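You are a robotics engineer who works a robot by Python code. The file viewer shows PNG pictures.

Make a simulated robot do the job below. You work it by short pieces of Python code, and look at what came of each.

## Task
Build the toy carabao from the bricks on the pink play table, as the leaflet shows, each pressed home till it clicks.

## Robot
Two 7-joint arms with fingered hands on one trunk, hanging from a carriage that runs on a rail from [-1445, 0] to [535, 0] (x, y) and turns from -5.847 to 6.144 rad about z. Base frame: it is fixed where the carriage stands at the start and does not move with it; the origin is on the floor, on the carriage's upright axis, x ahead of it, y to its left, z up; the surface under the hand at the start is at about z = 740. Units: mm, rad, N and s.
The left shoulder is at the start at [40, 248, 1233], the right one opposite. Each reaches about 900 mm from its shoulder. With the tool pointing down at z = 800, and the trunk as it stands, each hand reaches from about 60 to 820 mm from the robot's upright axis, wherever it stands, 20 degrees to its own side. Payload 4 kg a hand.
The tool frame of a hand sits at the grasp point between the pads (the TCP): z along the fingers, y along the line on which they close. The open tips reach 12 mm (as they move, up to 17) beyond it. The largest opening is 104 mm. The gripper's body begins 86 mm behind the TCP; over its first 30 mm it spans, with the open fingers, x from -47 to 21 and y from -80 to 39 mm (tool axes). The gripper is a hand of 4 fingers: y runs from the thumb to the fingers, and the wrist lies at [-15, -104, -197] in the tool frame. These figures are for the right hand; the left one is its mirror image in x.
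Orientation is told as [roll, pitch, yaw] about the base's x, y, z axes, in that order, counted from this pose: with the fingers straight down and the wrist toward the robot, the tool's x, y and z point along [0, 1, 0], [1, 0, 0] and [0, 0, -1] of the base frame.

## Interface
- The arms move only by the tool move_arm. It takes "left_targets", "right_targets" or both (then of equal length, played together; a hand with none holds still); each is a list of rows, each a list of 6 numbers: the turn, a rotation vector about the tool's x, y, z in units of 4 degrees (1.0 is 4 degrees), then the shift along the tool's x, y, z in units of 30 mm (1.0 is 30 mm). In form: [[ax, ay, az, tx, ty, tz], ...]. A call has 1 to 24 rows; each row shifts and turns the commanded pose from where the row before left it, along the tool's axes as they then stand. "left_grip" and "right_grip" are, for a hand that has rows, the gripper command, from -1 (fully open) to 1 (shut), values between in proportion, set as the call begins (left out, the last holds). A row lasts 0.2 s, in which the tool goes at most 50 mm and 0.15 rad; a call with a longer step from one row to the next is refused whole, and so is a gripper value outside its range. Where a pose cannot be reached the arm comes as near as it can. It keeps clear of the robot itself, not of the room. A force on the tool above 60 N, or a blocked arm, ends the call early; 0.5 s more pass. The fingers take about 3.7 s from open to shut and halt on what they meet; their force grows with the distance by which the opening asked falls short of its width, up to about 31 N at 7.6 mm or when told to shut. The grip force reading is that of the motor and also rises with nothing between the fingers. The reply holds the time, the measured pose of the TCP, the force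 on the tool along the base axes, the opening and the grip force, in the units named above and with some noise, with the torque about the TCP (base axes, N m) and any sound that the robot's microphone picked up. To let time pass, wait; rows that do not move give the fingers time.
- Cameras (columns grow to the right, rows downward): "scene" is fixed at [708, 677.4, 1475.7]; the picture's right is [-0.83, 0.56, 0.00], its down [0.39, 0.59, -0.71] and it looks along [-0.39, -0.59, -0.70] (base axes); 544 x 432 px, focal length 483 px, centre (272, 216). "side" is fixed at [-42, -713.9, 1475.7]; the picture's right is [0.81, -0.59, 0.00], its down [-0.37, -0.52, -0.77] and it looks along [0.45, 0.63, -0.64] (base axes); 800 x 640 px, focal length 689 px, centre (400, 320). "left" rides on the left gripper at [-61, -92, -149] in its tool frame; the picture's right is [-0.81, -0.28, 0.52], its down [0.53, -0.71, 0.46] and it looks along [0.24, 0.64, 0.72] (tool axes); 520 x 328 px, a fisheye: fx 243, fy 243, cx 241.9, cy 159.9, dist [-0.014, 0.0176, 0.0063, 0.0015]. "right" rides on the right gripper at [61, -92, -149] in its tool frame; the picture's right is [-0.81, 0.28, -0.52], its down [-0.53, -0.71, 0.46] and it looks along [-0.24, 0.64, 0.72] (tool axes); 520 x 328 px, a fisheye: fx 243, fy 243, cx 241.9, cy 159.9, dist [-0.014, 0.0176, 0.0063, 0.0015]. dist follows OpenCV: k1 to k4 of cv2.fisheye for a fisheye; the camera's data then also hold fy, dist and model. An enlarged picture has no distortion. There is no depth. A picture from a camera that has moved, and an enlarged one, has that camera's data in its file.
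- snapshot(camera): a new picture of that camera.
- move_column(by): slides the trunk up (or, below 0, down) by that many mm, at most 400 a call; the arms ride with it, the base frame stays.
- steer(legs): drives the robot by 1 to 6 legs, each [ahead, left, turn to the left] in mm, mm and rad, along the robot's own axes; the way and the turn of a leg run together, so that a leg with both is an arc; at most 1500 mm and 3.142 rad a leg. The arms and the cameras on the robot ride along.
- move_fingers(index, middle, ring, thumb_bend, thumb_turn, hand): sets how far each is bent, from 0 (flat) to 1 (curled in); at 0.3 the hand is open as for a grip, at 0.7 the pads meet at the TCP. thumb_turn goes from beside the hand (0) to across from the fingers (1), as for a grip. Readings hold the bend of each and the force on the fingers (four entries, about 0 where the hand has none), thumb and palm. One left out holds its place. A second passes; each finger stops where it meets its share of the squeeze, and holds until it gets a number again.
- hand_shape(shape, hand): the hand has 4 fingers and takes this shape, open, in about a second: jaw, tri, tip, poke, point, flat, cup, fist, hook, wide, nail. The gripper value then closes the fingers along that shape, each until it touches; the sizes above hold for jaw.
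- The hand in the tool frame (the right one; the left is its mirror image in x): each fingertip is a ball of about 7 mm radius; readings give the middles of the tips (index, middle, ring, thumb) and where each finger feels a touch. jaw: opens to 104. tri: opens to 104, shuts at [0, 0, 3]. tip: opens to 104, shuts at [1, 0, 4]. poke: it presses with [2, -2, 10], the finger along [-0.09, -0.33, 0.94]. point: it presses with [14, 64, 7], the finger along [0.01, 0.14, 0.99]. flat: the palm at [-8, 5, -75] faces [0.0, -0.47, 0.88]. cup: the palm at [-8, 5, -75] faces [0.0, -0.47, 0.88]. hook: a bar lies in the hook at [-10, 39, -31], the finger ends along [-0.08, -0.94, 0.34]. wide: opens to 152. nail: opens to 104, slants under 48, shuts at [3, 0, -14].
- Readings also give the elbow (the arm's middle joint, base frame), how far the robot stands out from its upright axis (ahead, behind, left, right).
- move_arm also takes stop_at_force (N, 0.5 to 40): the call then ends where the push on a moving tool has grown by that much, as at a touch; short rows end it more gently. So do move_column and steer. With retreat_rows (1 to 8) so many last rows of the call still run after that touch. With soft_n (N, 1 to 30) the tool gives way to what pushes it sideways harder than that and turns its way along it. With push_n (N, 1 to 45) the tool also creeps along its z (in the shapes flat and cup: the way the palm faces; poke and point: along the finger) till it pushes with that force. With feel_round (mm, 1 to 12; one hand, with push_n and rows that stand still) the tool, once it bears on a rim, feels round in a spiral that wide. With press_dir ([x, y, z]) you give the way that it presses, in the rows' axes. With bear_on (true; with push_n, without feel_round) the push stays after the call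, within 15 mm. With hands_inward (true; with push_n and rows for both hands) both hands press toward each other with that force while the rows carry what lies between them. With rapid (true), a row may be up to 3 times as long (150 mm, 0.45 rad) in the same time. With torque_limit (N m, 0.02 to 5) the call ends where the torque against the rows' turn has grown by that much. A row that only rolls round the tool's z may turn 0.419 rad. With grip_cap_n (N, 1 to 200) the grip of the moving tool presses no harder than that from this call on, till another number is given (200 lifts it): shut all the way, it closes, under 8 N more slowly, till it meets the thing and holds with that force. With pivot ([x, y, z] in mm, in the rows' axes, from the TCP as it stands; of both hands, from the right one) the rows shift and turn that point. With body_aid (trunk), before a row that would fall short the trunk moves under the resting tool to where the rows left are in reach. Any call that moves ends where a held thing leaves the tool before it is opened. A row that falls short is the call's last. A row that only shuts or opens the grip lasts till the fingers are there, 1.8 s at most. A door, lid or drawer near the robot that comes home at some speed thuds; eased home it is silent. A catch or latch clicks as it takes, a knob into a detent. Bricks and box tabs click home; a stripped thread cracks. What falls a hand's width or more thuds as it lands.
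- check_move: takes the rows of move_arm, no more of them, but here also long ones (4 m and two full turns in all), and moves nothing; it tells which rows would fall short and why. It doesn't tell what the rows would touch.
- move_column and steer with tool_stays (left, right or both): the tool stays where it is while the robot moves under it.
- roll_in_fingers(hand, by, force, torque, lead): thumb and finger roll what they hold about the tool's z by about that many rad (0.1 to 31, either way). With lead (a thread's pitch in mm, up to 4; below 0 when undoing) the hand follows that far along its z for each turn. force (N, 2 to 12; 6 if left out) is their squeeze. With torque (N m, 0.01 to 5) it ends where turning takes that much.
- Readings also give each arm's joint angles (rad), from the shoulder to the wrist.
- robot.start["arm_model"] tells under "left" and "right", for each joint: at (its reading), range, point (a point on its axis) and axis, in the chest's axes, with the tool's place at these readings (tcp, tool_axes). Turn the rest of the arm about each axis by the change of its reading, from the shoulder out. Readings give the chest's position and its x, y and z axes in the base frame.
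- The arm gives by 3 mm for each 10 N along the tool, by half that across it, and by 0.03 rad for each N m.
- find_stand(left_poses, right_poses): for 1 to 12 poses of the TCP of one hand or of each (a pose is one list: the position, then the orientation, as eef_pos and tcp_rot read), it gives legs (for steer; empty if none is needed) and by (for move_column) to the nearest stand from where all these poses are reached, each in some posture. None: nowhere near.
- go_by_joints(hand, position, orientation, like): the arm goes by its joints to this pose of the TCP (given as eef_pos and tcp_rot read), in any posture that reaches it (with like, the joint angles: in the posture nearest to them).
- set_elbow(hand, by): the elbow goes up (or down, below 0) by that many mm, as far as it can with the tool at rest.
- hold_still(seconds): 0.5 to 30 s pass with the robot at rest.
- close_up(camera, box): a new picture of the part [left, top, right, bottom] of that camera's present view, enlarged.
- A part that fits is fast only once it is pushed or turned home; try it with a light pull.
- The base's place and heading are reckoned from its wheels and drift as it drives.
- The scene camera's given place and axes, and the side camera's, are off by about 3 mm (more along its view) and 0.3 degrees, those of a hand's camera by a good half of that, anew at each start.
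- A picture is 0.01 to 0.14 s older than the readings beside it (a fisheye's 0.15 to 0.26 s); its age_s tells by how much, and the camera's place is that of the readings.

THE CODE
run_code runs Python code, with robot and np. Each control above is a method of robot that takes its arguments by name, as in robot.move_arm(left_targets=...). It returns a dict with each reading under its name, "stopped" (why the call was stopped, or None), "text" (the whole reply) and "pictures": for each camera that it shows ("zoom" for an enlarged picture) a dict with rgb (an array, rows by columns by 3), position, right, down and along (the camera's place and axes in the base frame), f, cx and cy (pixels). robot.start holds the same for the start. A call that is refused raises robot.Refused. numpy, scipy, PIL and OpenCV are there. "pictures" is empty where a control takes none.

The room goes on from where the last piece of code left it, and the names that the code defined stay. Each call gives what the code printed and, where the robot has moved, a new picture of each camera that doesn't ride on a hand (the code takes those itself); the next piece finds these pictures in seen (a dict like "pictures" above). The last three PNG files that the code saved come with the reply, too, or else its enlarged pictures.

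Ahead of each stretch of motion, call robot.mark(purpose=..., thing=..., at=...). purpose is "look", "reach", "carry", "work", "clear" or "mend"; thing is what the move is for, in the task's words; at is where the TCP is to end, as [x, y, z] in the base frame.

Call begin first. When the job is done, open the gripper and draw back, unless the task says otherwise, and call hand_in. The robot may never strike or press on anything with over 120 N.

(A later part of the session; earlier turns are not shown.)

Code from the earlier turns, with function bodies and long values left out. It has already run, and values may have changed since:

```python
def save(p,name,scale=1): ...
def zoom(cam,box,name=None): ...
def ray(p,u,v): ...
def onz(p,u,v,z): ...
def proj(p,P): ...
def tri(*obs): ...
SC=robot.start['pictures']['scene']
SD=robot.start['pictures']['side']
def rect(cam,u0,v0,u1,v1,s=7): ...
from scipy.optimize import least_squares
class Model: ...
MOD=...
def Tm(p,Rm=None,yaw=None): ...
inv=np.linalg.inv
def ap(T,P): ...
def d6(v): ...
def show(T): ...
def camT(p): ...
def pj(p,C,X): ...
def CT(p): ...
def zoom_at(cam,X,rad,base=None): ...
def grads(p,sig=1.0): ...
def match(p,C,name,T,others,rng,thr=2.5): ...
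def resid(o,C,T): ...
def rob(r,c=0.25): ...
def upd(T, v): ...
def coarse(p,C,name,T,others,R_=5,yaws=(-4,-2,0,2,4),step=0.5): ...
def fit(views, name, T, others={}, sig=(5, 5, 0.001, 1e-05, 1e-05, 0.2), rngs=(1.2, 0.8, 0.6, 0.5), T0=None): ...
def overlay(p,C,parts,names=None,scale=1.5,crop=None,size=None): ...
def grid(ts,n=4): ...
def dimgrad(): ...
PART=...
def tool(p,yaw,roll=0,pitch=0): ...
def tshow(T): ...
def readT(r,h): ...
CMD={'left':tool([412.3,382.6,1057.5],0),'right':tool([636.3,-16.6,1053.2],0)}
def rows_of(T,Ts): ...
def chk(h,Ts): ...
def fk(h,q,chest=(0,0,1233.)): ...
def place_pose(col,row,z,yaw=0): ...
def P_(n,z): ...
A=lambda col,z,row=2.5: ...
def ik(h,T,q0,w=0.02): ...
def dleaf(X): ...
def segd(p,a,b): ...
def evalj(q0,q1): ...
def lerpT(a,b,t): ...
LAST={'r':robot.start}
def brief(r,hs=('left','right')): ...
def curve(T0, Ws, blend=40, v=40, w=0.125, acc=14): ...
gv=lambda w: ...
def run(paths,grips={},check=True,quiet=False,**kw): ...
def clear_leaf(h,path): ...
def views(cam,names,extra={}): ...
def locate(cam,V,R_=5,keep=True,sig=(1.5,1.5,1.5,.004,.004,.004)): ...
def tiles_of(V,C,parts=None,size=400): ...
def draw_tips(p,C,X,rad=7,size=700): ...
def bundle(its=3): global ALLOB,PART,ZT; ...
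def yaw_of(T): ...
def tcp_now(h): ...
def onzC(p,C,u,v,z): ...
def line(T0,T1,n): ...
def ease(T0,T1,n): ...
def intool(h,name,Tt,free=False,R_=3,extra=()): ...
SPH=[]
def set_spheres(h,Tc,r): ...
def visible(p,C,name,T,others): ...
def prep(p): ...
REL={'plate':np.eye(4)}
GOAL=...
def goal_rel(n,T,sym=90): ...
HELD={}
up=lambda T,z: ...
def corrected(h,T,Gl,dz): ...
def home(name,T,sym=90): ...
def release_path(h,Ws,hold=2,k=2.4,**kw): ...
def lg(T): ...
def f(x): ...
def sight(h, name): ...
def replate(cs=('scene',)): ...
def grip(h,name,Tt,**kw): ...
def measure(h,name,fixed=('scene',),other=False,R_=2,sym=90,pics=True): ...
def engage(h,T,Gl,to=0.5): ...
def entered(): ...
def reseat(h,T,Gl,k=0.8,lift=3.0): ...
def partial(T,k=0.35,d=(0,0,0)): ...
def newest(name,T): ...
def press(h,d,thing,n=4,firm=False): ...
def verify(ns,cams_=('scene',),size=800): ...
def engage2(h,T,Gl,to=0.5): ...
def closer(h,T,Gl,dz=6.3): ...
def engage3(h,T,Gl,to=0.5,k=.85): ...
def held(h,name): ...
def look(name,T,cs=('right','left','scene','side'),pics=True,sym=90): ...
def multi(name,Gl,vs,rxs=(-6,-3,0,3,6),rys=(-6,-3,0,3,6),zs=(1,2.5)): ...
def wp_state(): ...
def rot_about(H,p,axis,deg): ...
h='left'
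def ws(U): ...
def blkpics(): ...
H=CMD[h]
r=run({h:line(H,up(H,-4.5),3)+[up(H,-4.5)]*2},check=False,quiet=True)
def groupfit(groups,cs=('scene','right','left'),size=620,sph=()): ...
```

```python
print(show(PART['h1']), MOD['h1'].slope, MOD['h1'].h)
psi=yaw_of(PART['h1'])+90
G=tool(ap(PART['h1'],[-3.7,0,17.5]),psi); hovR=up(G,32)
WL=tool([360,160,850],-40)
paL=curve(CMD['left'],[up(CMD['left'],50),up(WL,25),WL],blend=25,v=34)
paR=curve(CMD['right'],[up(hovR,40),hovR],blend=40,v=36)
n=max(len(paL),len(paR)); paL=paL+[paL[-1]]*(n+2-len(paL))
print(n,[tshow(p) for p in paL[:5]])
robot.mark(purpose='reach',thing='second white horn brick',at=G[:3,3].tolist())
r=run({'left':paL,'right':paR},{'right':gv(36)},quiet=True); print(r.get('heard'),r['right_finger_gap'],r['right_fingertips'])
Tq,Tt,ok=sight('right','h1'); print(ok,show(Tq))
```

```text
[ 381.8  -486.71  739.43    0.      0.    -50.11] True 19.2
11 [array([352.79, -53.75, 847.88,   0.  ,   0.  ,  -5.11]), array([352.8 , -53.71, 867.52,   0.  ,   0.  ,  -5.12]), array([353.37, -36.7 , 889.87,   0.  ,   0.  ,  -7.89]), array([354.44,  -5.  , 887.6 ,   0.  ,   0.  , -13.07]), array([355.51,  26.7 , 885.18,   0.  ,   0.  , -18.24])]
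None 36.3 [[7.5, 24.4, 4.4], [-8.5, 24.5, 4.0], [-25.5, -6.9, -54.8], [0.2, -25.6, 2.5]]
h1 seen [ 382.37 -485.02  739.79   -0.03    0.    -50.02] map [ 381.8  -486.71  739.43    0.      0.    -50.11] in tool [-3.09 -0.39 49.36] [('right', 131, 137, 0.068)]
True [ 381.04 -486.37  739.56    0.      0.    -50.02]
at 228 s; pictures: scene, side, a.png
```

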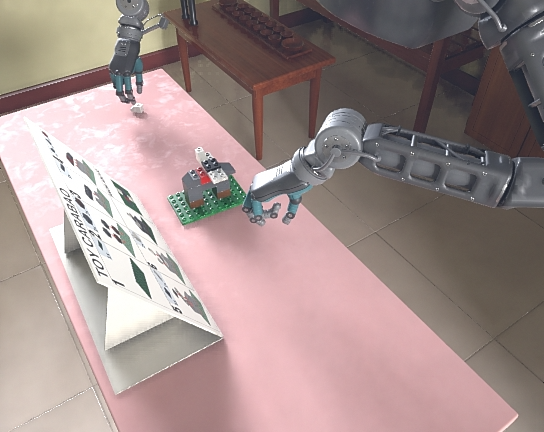

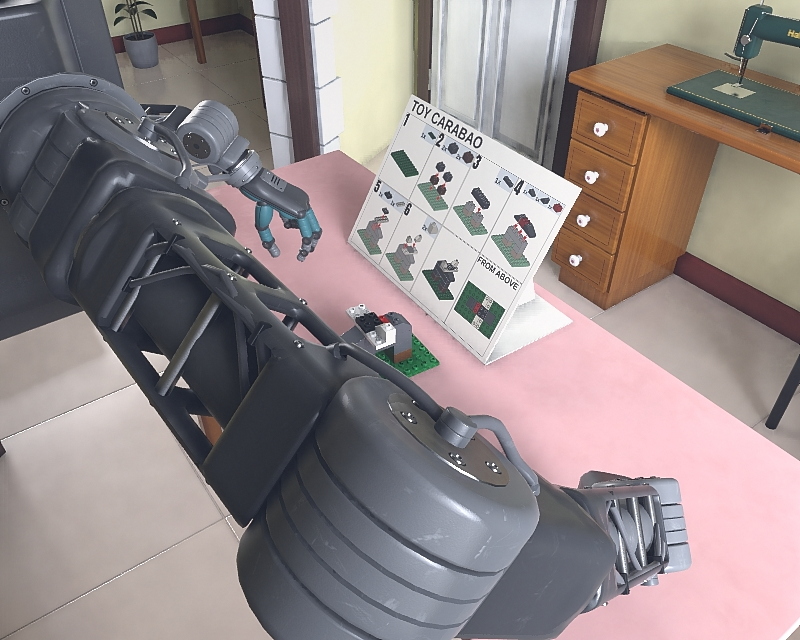

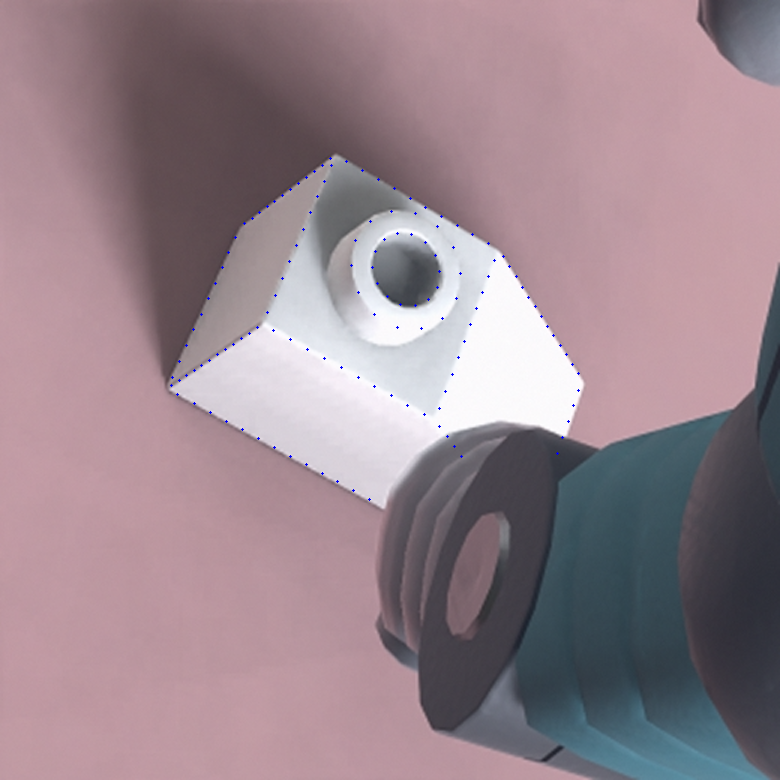

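```python
h='right'
G=tool(ap(Tq,[-3.7,1.0,17.5]),yaw_of(Tq)+90)
robot.mark(purpose='reach',thing='second white horn brick',at=G[:3,3].tolist())
r=run({h:ease(CMD[h],G,4)+[G]},quiet=True); print(r[h+'_eef_pos'],tshow(G),r[h+'_finger forces'])
Tq2,Tt,ok=sight(h,'h1')
if ok and abs(Tt[0,3]+3.7)<1.3 and 16.3<Tt[2,3]<18.6:
    print(grip(h,'h1',Tt,grip_cap_n=14)); r=LAST['r']; print('tips in part frame',ap(inv(HELD[h]),r[h+'_fingertips'])[[0,1,3]].round(1).tolist())
```

```text
[382.0, -481.3, 757.2] [ 379.43 -482.9   757.06    0.      0.     39.98] [0.0, 0.0, 0.1, 0.0, 0.0, 0.0]
h1 seen [ 382.71 -484.67  738.98    0.05   -0.05  -51.19] map [ 381.8  -486.71  739.43    0.      0.    -50.11] in tool [-3.69 -2.01 16.97] [('right', 114, 152, 0.072)]
gap 10.7 [7.4, 6.0, 0.0, 0.1, 13.3, 0.0] [[9.2, 8.6, 3.9], [-9.1, 11.3, 4.2], [-24.9, -7.0, -60.5], [-0.2, -16.0, 2.7]] [[8.1, 4.6, 3.5], [-10.5, 6.1, 3.7], None, [-0.9, -12.0, 3.2]] [0.2, 1.0, 0.2]
h1 in tool [-4.74 -2.99 16.94] world [ 382.33 -486.34  739.1    -0.8    -1.76  -45.11] [('right', 110, 120, 0.073)]
True
tips in part frame [[-12.5, 12.5, 13.6], [6.0, 13.7, 12.7], [-5.1, -12.8, 14.2]]
at 231 s; pictures: scene, side, a.png, g.png
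```

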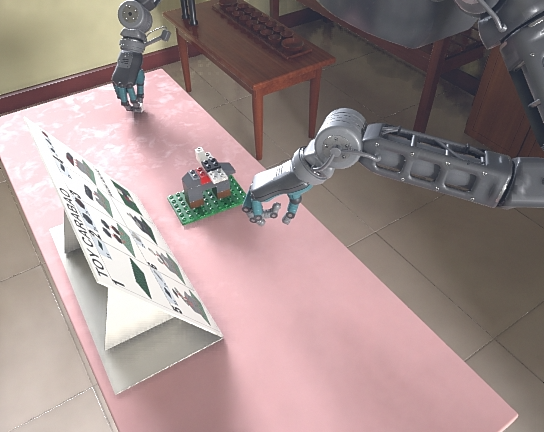

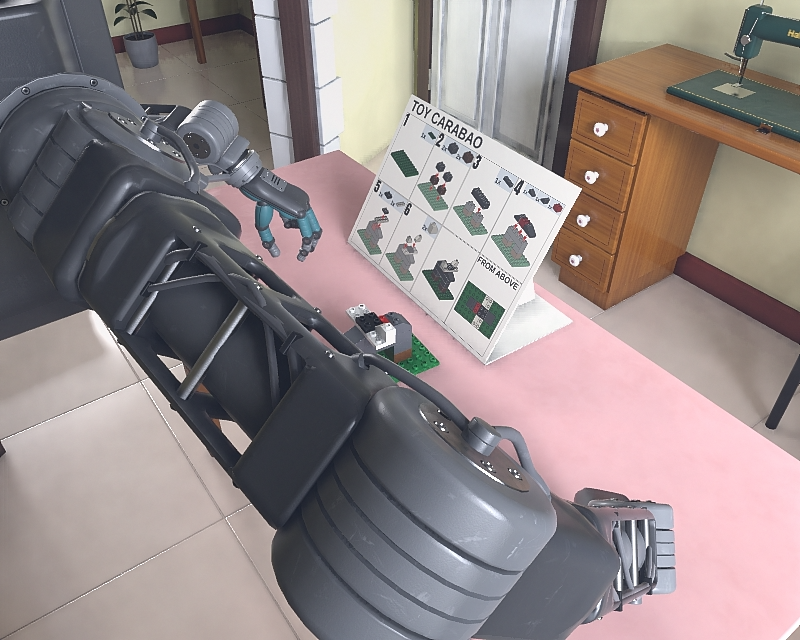

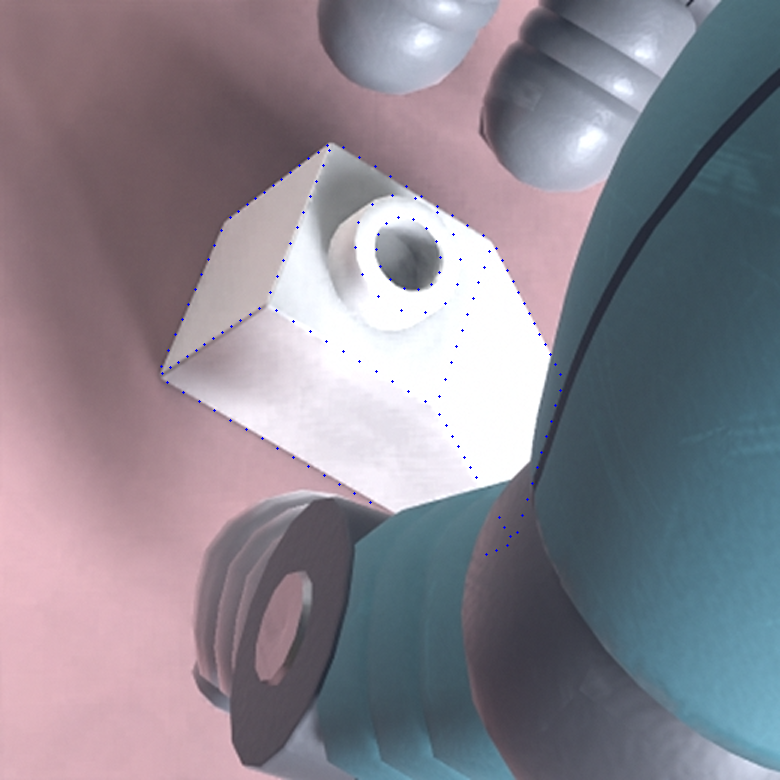

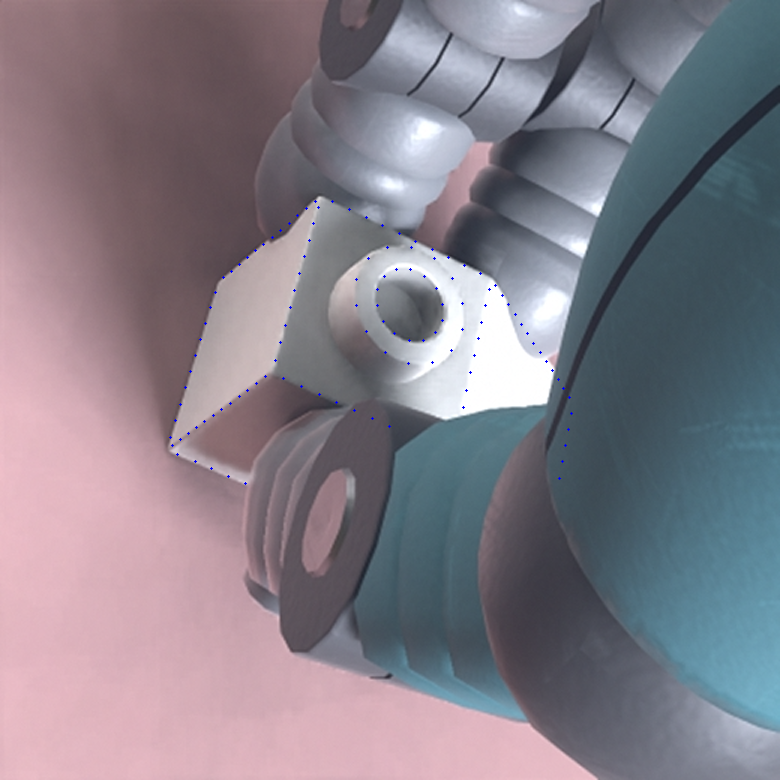

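```python
replate(); Gl=place_pose(*GOAL['h1']); print(show(Gl))
Hp=Gl@inv(HELD[h]); print(tshow(Hp))
Hf=tool(Hp[:3,3]+np.array([1,1.5,2])+PART['plate'][:3,1]*2.5,tshow(Hp)[5]); hov=up(Hf,14)
a=up(CMD[h],60); b=tool([380,-200,892],5); c=hov.copy(); c[2,3]=892
pa=[up(CMD[h],2),up(CMD[h],8)]+curve(up(CMD[h],8),[a,b,c,hov],blend=28,v=42,acc=12)+[hov]*2
print(len(pa)); print(np.array([tshow(p) for p in pa]).round(0))
print(robot.check_move(right_targets=rows_of(CMD[h],pa))['text'][:300])
```

```text
plate [389.9  -59.09 739.43   0.     0.    -5.22] [('scene', 1359, 1405, 0.093)]
[384.85 -26.49 829.03  -0.     0.   -95.22]
[388.33 -22.91 846.15   2.01  -0.62 -10.09]
21
[[ 379. -483.  759.    0.    0.   40.]
 [ 379. -483.  765.    0.    0.   40.]
 [ 379. -483.  771.    0.    0.   40.]
 [ 379. -483.  788.    0.    0.   40.]
 [ 379. -475.  815.    0.    0.   39.]
 [ 380. -439.  829.    0.    0.   34.]
 [ 380. -400.  839.    0.    0.   30.]
 [ 380. -361.  849.    0.    0.   25.]
 [ 380. -323.  859.    0.    0.   20.]
 [ 380. -284.  870.    0.    0.   15.]
 [ 380. -246.  880.    0.    0.   11.]
 [ 380. -207.  889.    0.    0.    6.]
 [ 382. -167.  892.    0.    0.    2.]
 [ 384. -127.  892.    0.    0.   -1.]
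 [ 386.  -87.  892.    0.    0.   -4.]
 [ 388.  -48.  892.    0.    0.   -8.]
 [ 389.  -21.  885.    0.    0.  -10.]
 [ 390.  -19.  868.    0.    0.  -10.]
 [ 390.  -19.  862.    0.    0.  -10.]
 [ 390.  -19.  862.    0.    0.  -10.]
 [ 390.  -19.  862.    0.    0.  -10.]]
every row is in reach
right fingertips at the last pose, as now bent (base frame): [[400.0, -10.0, 859.0], [399.0, -28.0, 859.0], [379.0, -41.0, 923.0], [374.0, -15.0, 862.0]]
at 231 s; pictures: scene, side, 824_zoom.png
```

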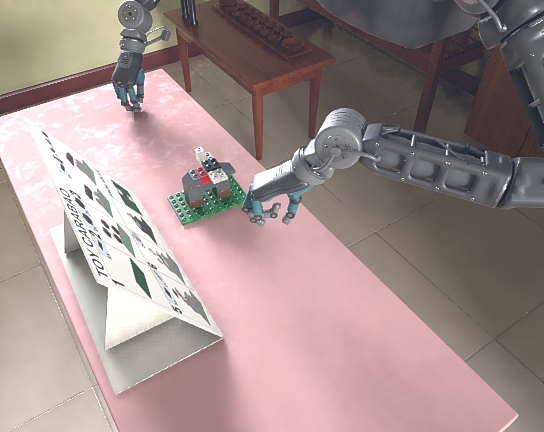

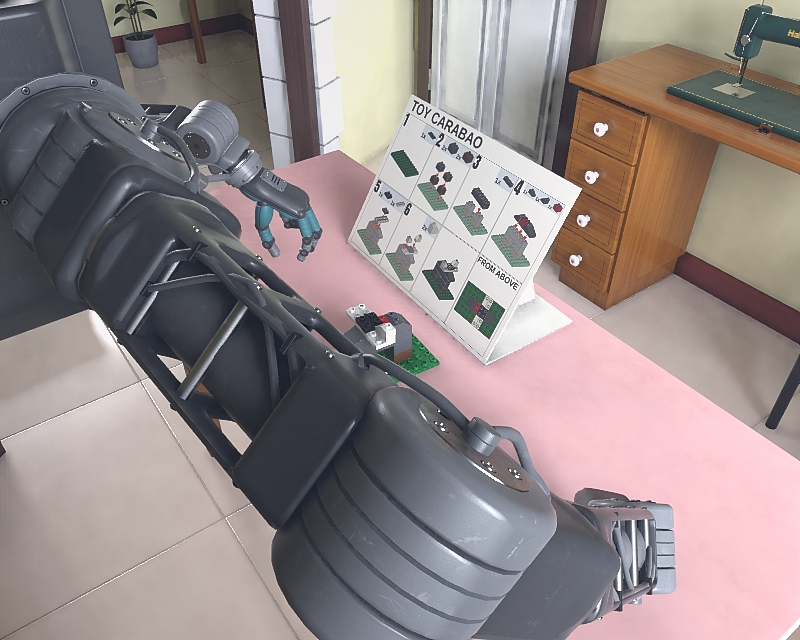

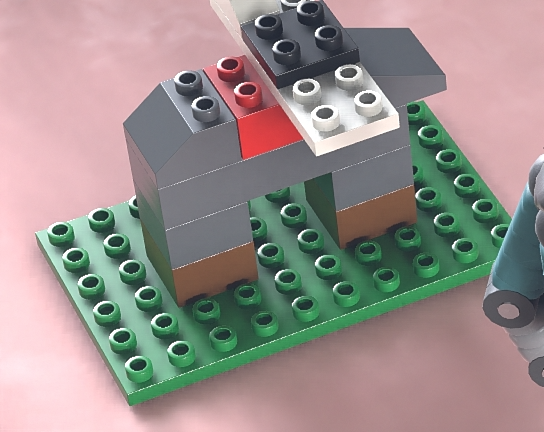

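```python
robot.mark(purpose='carry',thing='second white horn brick',at=Hf[:3,3].tolist())
r=run({h:pa},check=False,quiet=True); print(r.get('heard'),r[h+'_finger forces'],r[h+'_finger_gap'],r[h+'_joint angles'])
print(held(h,'h1'))
T,Gl=measure(h,'h1',other=True)
```

```text
None [7.3, 5.5, 0.0, 0.1, 12.8, 0.1] 10.1 [0.86, 0.471, -1.494, 2.14, 0.255, -1.782, 1.669]
h1 in tool [-4.95 -3.47 17.02] world [385.06 -20.81 845.18  -1.57  -1.88 -96.74] [('right', 103, 112, 0.034)] [7.3, 5.5, 0.0, 0.1, 12.8, 0.1]
tips in part frame [[-12.0, 12.4, 13.4], [5.0, 12.4, 12.7], [-5.3, -12.4, 14.0]]
True
fit [('right', 'plate', 476, 0.07), ('right', 'h1', 90, 0.2), ('left', 'plate', 111, 0.14), ('left', 'h1', 82, 0.05), ('scene', 'plate', 1340, 0.19), ('scene', 'h1', 113, 0.17), ('right', 'plate', 925, 0.09), ('left', 'plate', 1202, 0.1)]
plate [389.89 -59.37 739.43   0.     0.    -5.11] moved [-0.01 -0.28  0.11]
tcp by vision [387.86 -19.86 861.6    0.    -0.07  -9.73] minus cmd [-1.7  -0.94 -0.55] in tool [-5.3  -3.45 16.65]
h1 minus goal (base axes, mm, deg): [-1.19  2.27 15.92 -2.58  1.4  -1.85]
at 236 s; pictures: scene, side, g.png, a.png
```

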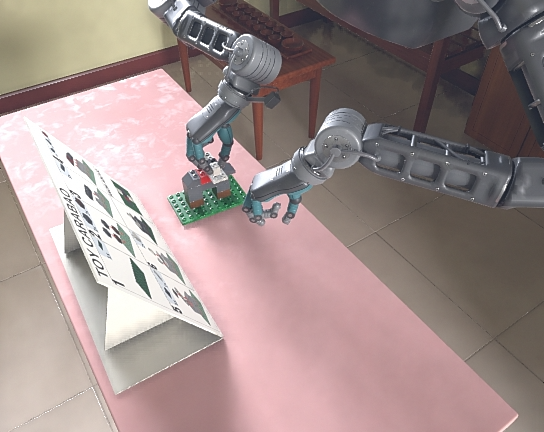

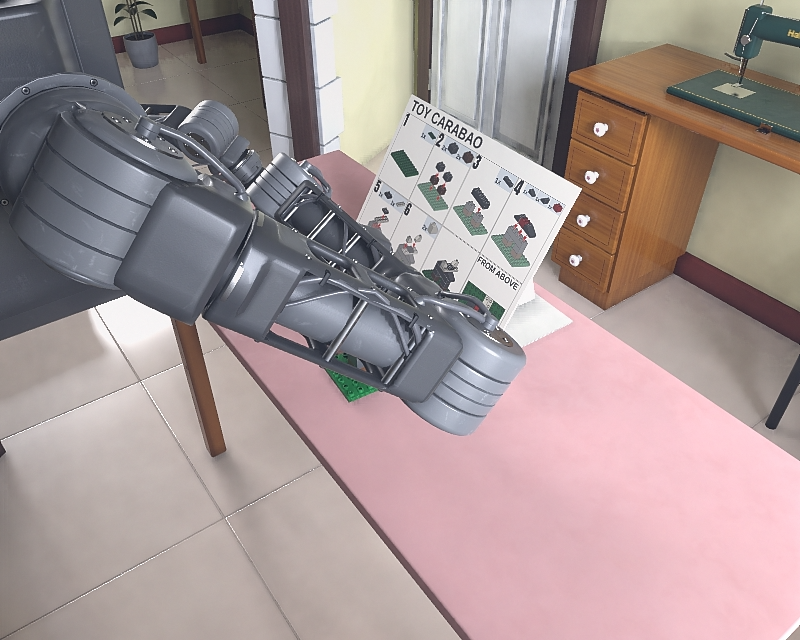

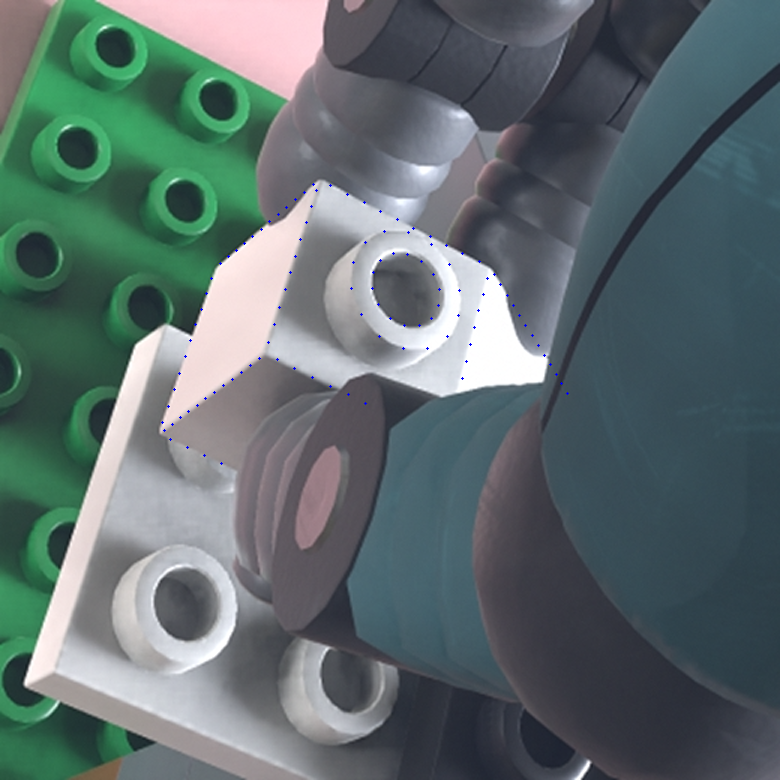

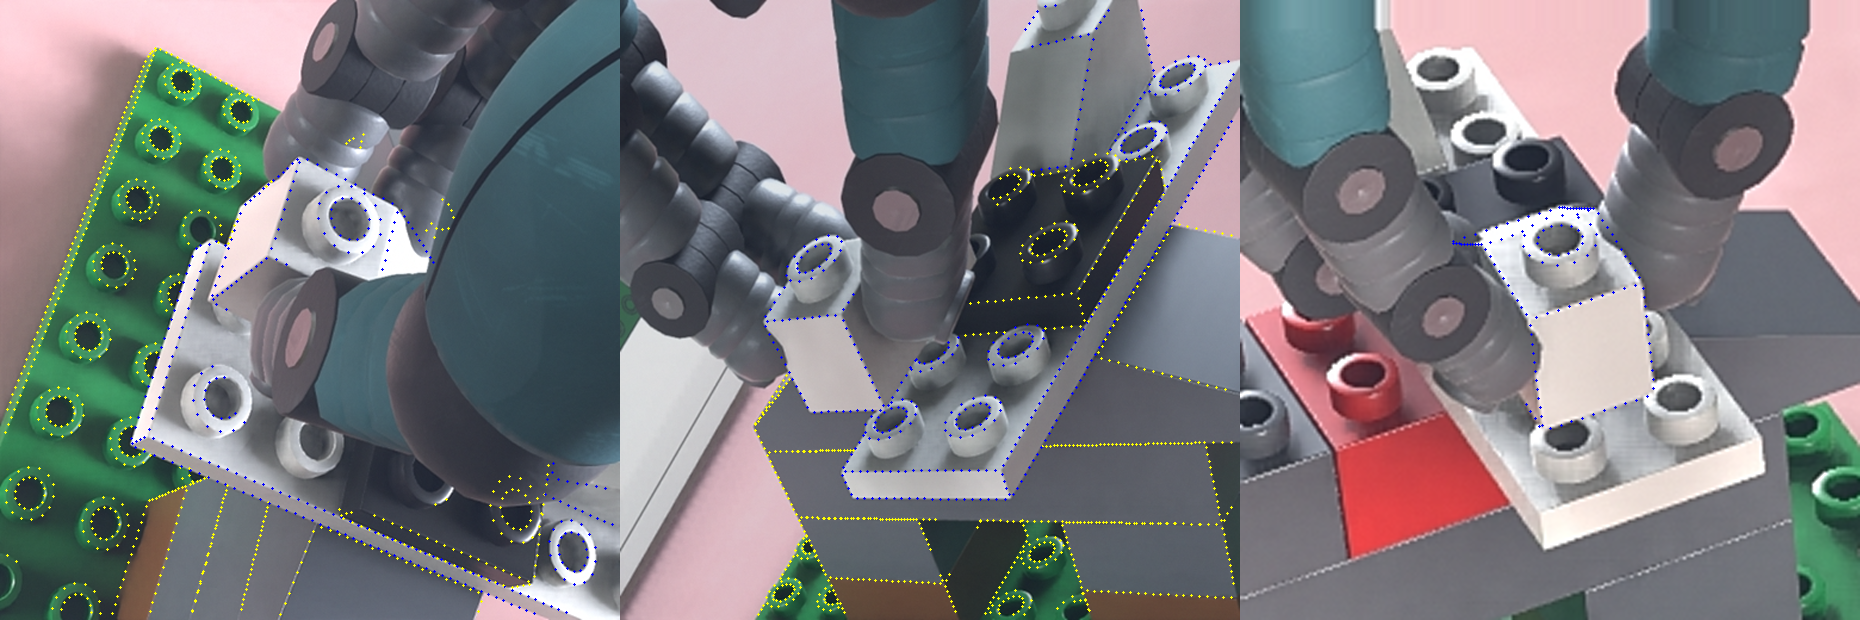

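```python
out=lambda G_,d: Tm(G_[:3,3]+PART['plate'][:3,1]*d,G_[:3,:3])
H=corrected(h,T,out(Gl,0.5),7.8); r=run({h:ease(CMD[h],H,2)+[H]*2},check=False,quiet=True); print(r.get(h+'_mean force'),r.get('heard'))
T,Gl=measure(h,'h1',other=True); wp_state()
```

```text
[-0.05, -0.05, 0.31] None
fit [('right', 'plate', 439, 0.07), ('right', 'h1', 92, 0.14), ('left', 'plate', 128, 0.13), ('left', 'h1', 87, 0.05), ('scene', 'plate', 1337, 0.19), ('scene', 'h1', 110, 0.17), ('right', 'plate', 899, 0.09), ('left', 'plate', 1212, 0.1)]
plate [389.88 -59.38 739.43   0.     0.    -5.08] moved [-0.01 -0.01  0.03]
tcp by vision [388.68 -21.94 854.51   2.56  -1.27  -8.22] minus cmd [-1.52 -0.65  0.1 ] in tool [-5.05 -3.66 16.43]
h1 minus goal (base axes, mm, deg): [ 0.06  1.06  8.76  0.1  -0.01  0.29]
wp off its seat [-0.05 -0.03 -0.05 -0.06 -0.09  0.09] [('right', 172, 173, 0.054), ('left', 288, 289, 0.084), ('scene', 182, 186, 0.09)]
at 237 s; pictures: scene, side, a.png
```

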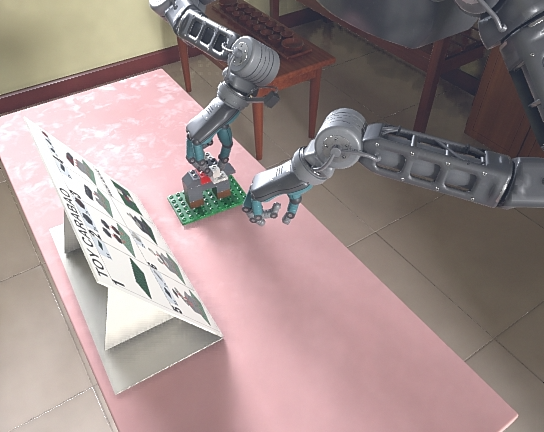

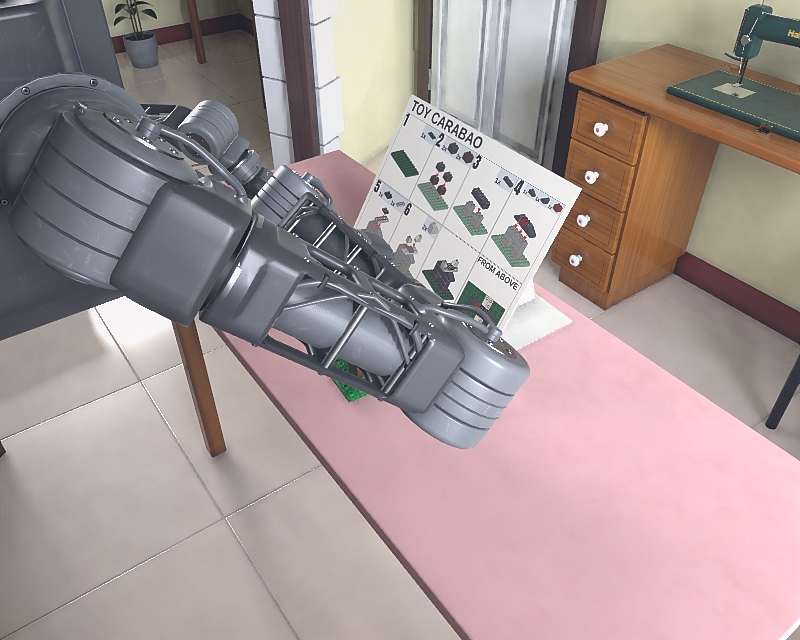

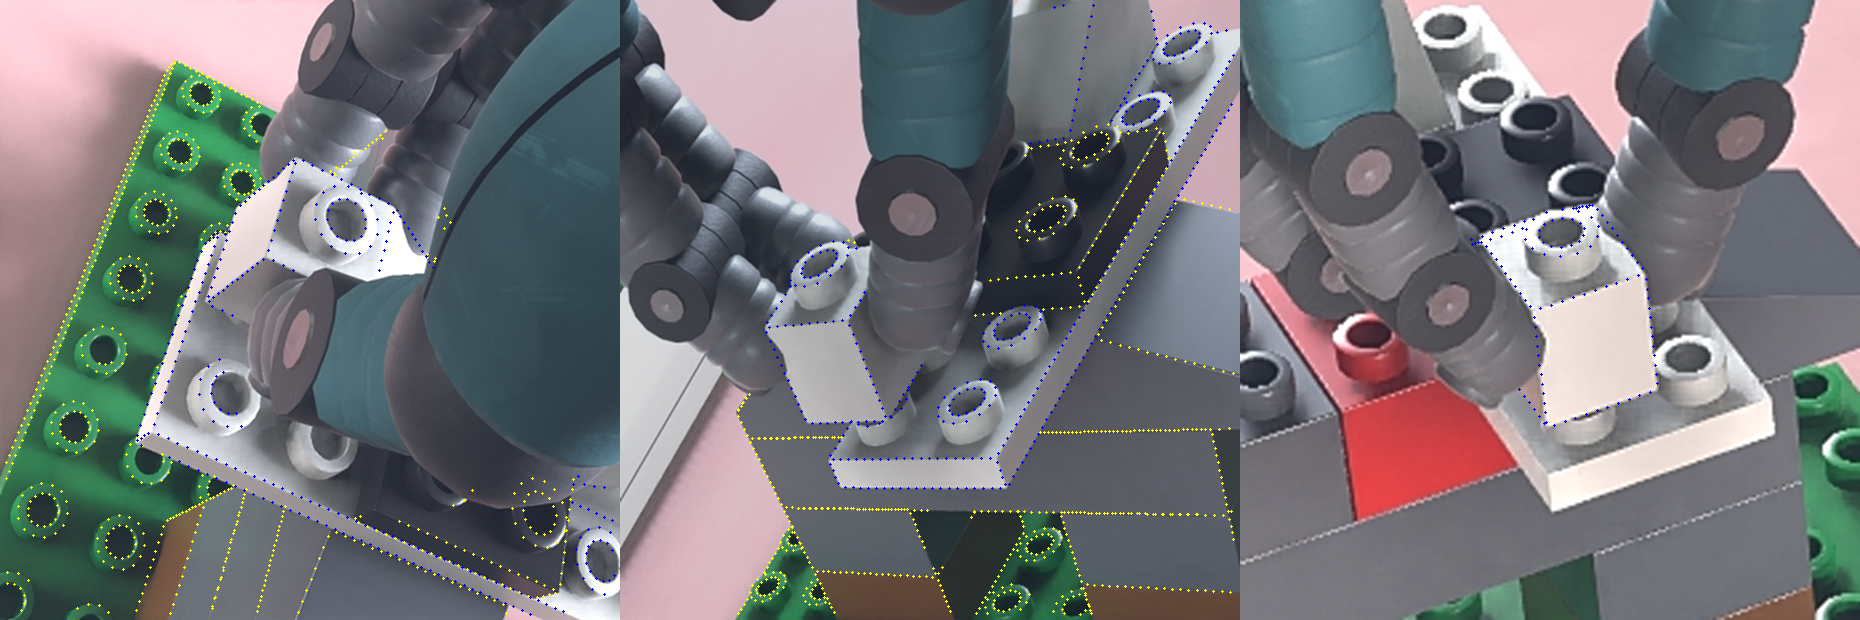

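```python
r=engage3(h,T,Gl,to=2.0,k=.85)
T,Gl=measure(h,'h1',other=True); wp_state()
```

```text
force [-0.43, -0.24, 4.0] [0.02, 0.04, 0.01] heard None
fit [('right', 'plate', 410, 0.07), ('right', 'h1', 89, 0.11), ('left', 'plate', 184, 0.07), ('left', 'h1', 90, 0.06), ('scene', 'plate', 1353, 0.09), ('scene', 'h1', 115, 0.09), ('right', 'plate', 857, 0.1), ('left', 'plate', 1203, 0.1)]
plate [389.89 -59.32 739.43   0.     0.    -5.13] moved [ 0.01  0.06 -0.05]
tcp by vision [390.56 -21.69 849.02   2.76  -1.29  -8.29] minus cmd [0.39 0.5  1.38] in tool [-5.22 -4.02 15.62]
h1 minus goal (base axes, mm, deg): [ 1.5   1.16  4.05 -0.72  1.12  0.14]
wp off its seat [-0.07 -0.06 -0.03 -0.12  0.03  0.1 ] [('right', 133, 136, 0.05), ('left', 258, 261, 0.062), ('scene', 156, 160, 0.088)]
at 238 s; pictures: scene, side, a.png
```

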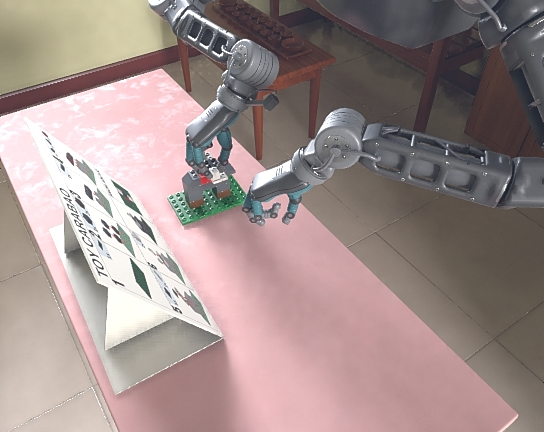

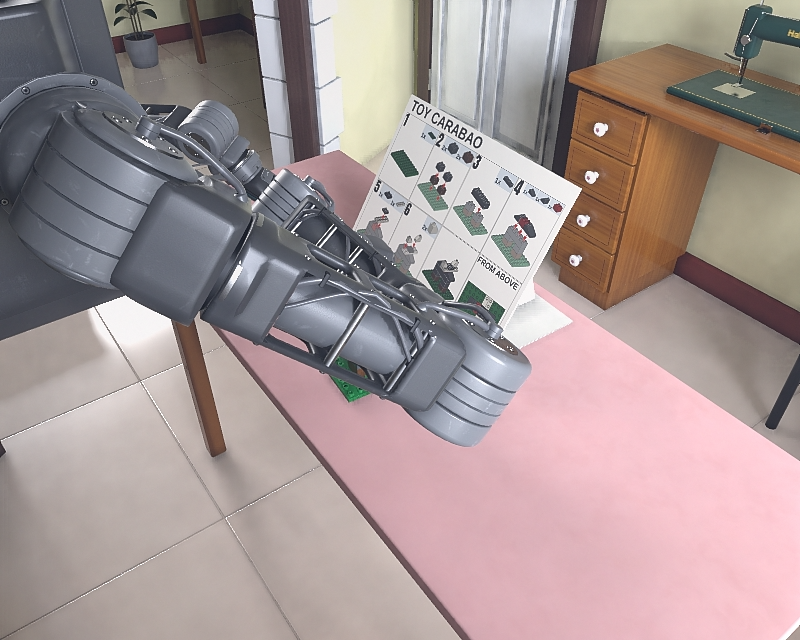

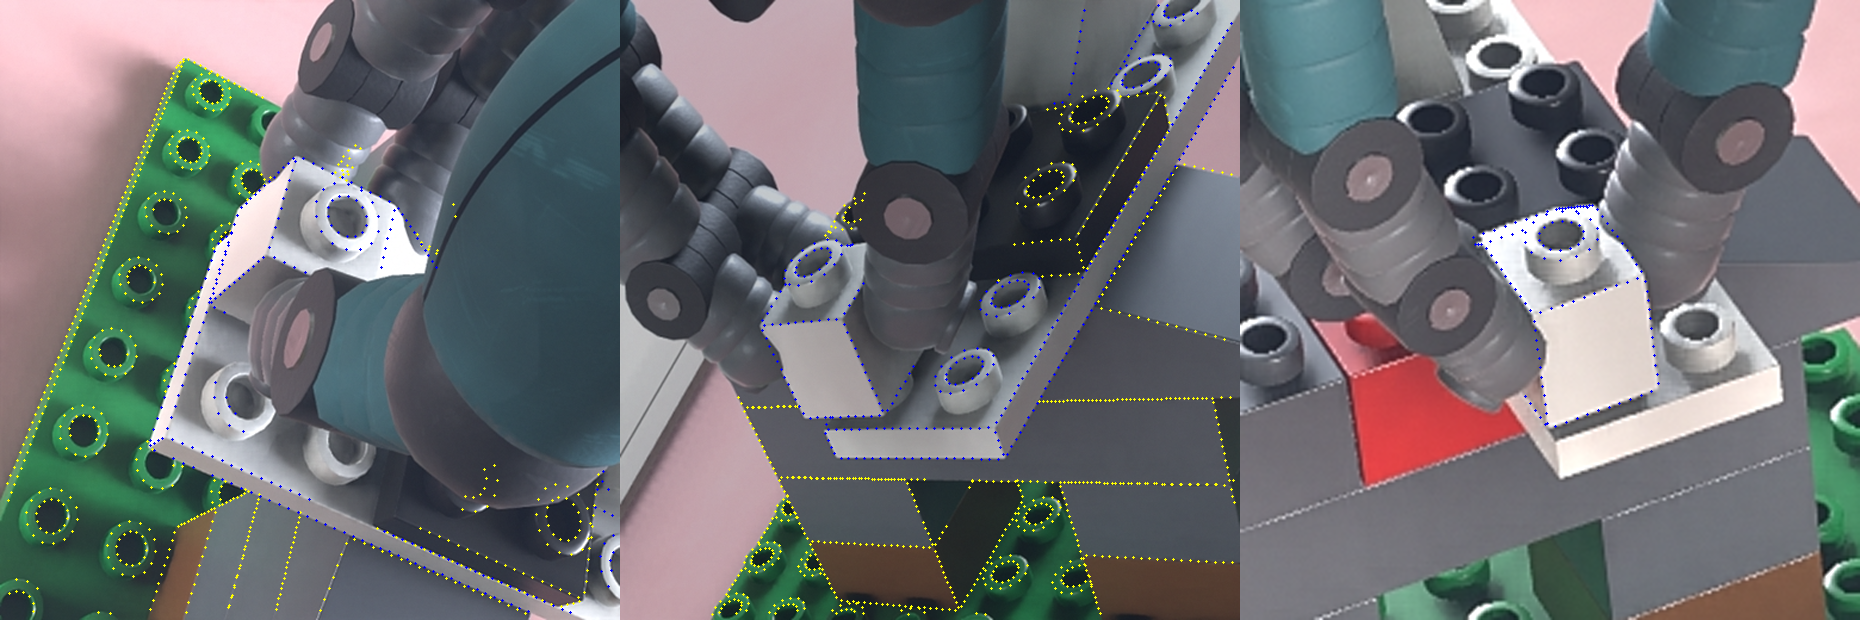

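```python
e=LAST['m']['err']; U=CMD[h]; H=U.copy(); H[:3,3]+=[-e[0]*.9,-e[1]*.9,1.3]
robot.mark(purpose='carry',thing='second white horn brick',at=H[:3,3].tolist())
r=run({h:[up(U,1.8),up(H,.6),H,H,H]},check=False,quiet=True); print('force',r.get(h+'_mean force'),r[h+'_wrist_torque'],'heard',r.get('heard'))
T,Gl=measure(h,'h1',other=True); wp_state()
```

```text
force [0.1, -0.28, -0.07] [-0.01, 0.01, -0.02] heard None
fit [('right', 'plate', 405, 0.07), ('right', 'h1', 89, 0.11), ('left', 'plate', 156, 0.07), ('left', 'h1', 85, 0.04), ('scene', 'plate', 1347, 0.09), ('scene', 'h1', 116, 0.17), ('right', 'plate', 882, 0.1), ('left', 'plate', 1206, 0.1)]
plate [389.48 -59.27 739.43   0.     0.    -4.94] moved [-0.41  0.05  0.19]
tcp by vision [388.25 -23.1  848.66   2.65  -1.29  -8.32] minus cmd [-0.57  0.13 -0.28] in tool [-5.03 -3.7  16.03]
h1 minus goal (base axes, mm, deg): [ 0.08 -0.16  3.31 -0.18  0.05  0.25]
wp off its seat [-0.06 -0.05 -0.01 -0.11  0.02  0.08] [('right', 162, 162, 0.047), ('left', 258, 261, 0.099), ('scene', 155, 158, 0.088)]
at 239 s; pictures: scene, side, a.png
```

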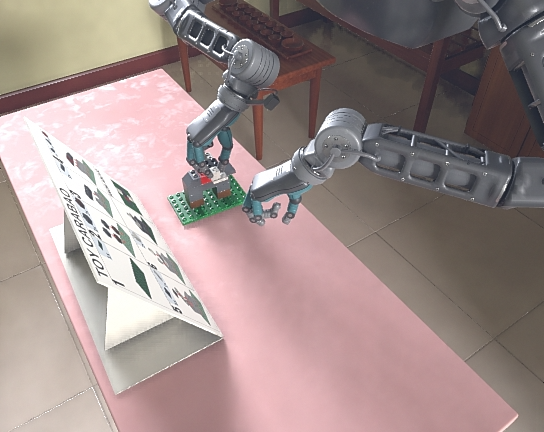

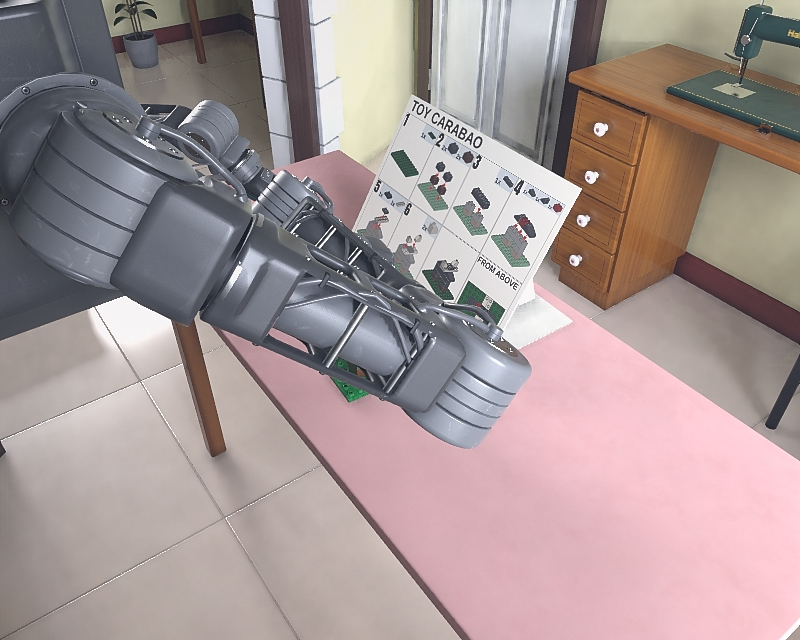

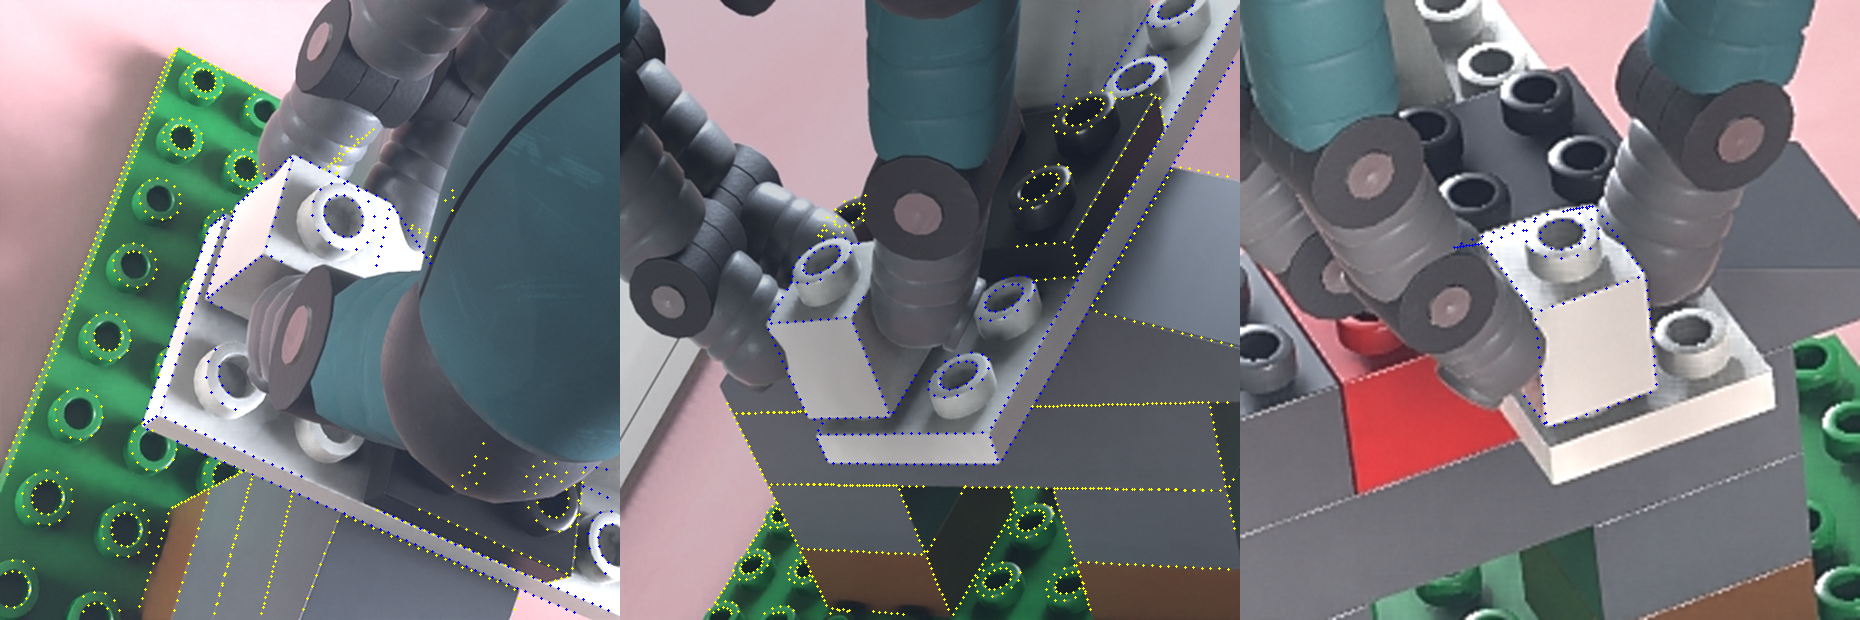

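```python
r=press(h,5.0,'second white horn brick',n=5); print(r[h+'_touch'])
T,Gl=measure(h,'h1',other=True); wp_state()
```

```text
force [-1.88, -0.19, 5.19] [-0.01, 0.03, 0.0] [7.4, 6.0, 0.0, 0.0, 14.8, 0.0] HEARD None
[[7.8, 5.0, 4.1], [-9.1, 6.6, 3.2], None, [-0.2, -11.1, 2.3]]
fit [('right', 'plate', 419, 0.08), ('right', 'h1', 90, 0.07), ('left', 'plate', 204, 0.13), ('left', 'h1', 92, 0.06), ('scene', 'plate', 1355, 0.09), ('scene', 'h1', 112, 0.1), ('right', 'plate', 875, 0.09), ('left', 'plate', 1209, 0.1)]
plate [389.76 -59.2  739.43   0.     0.    -4.97] moved [ 0.28  0.07 -0.03]
tcp by vision [388.86 -22.87 845.13   2.75  -1.23  -8.32] minus cmd [0.04 0.36 1.19] in tool [-5.38 -3.96 15.49]
h1 minus goal (base axes, mm, deg): [ 0.04 -0.3   0.29 -1.37  1.06  0.49]
wp off its seat [-0.12 -0.06 -0.06 -0.14  0.12  0.08] [('right', 126, 128, 0.042), ('left', 239, 240, 0.061), ('scene', 139, 142, 0.085)]
at 241 s; pictures: scene, side, a.png
```

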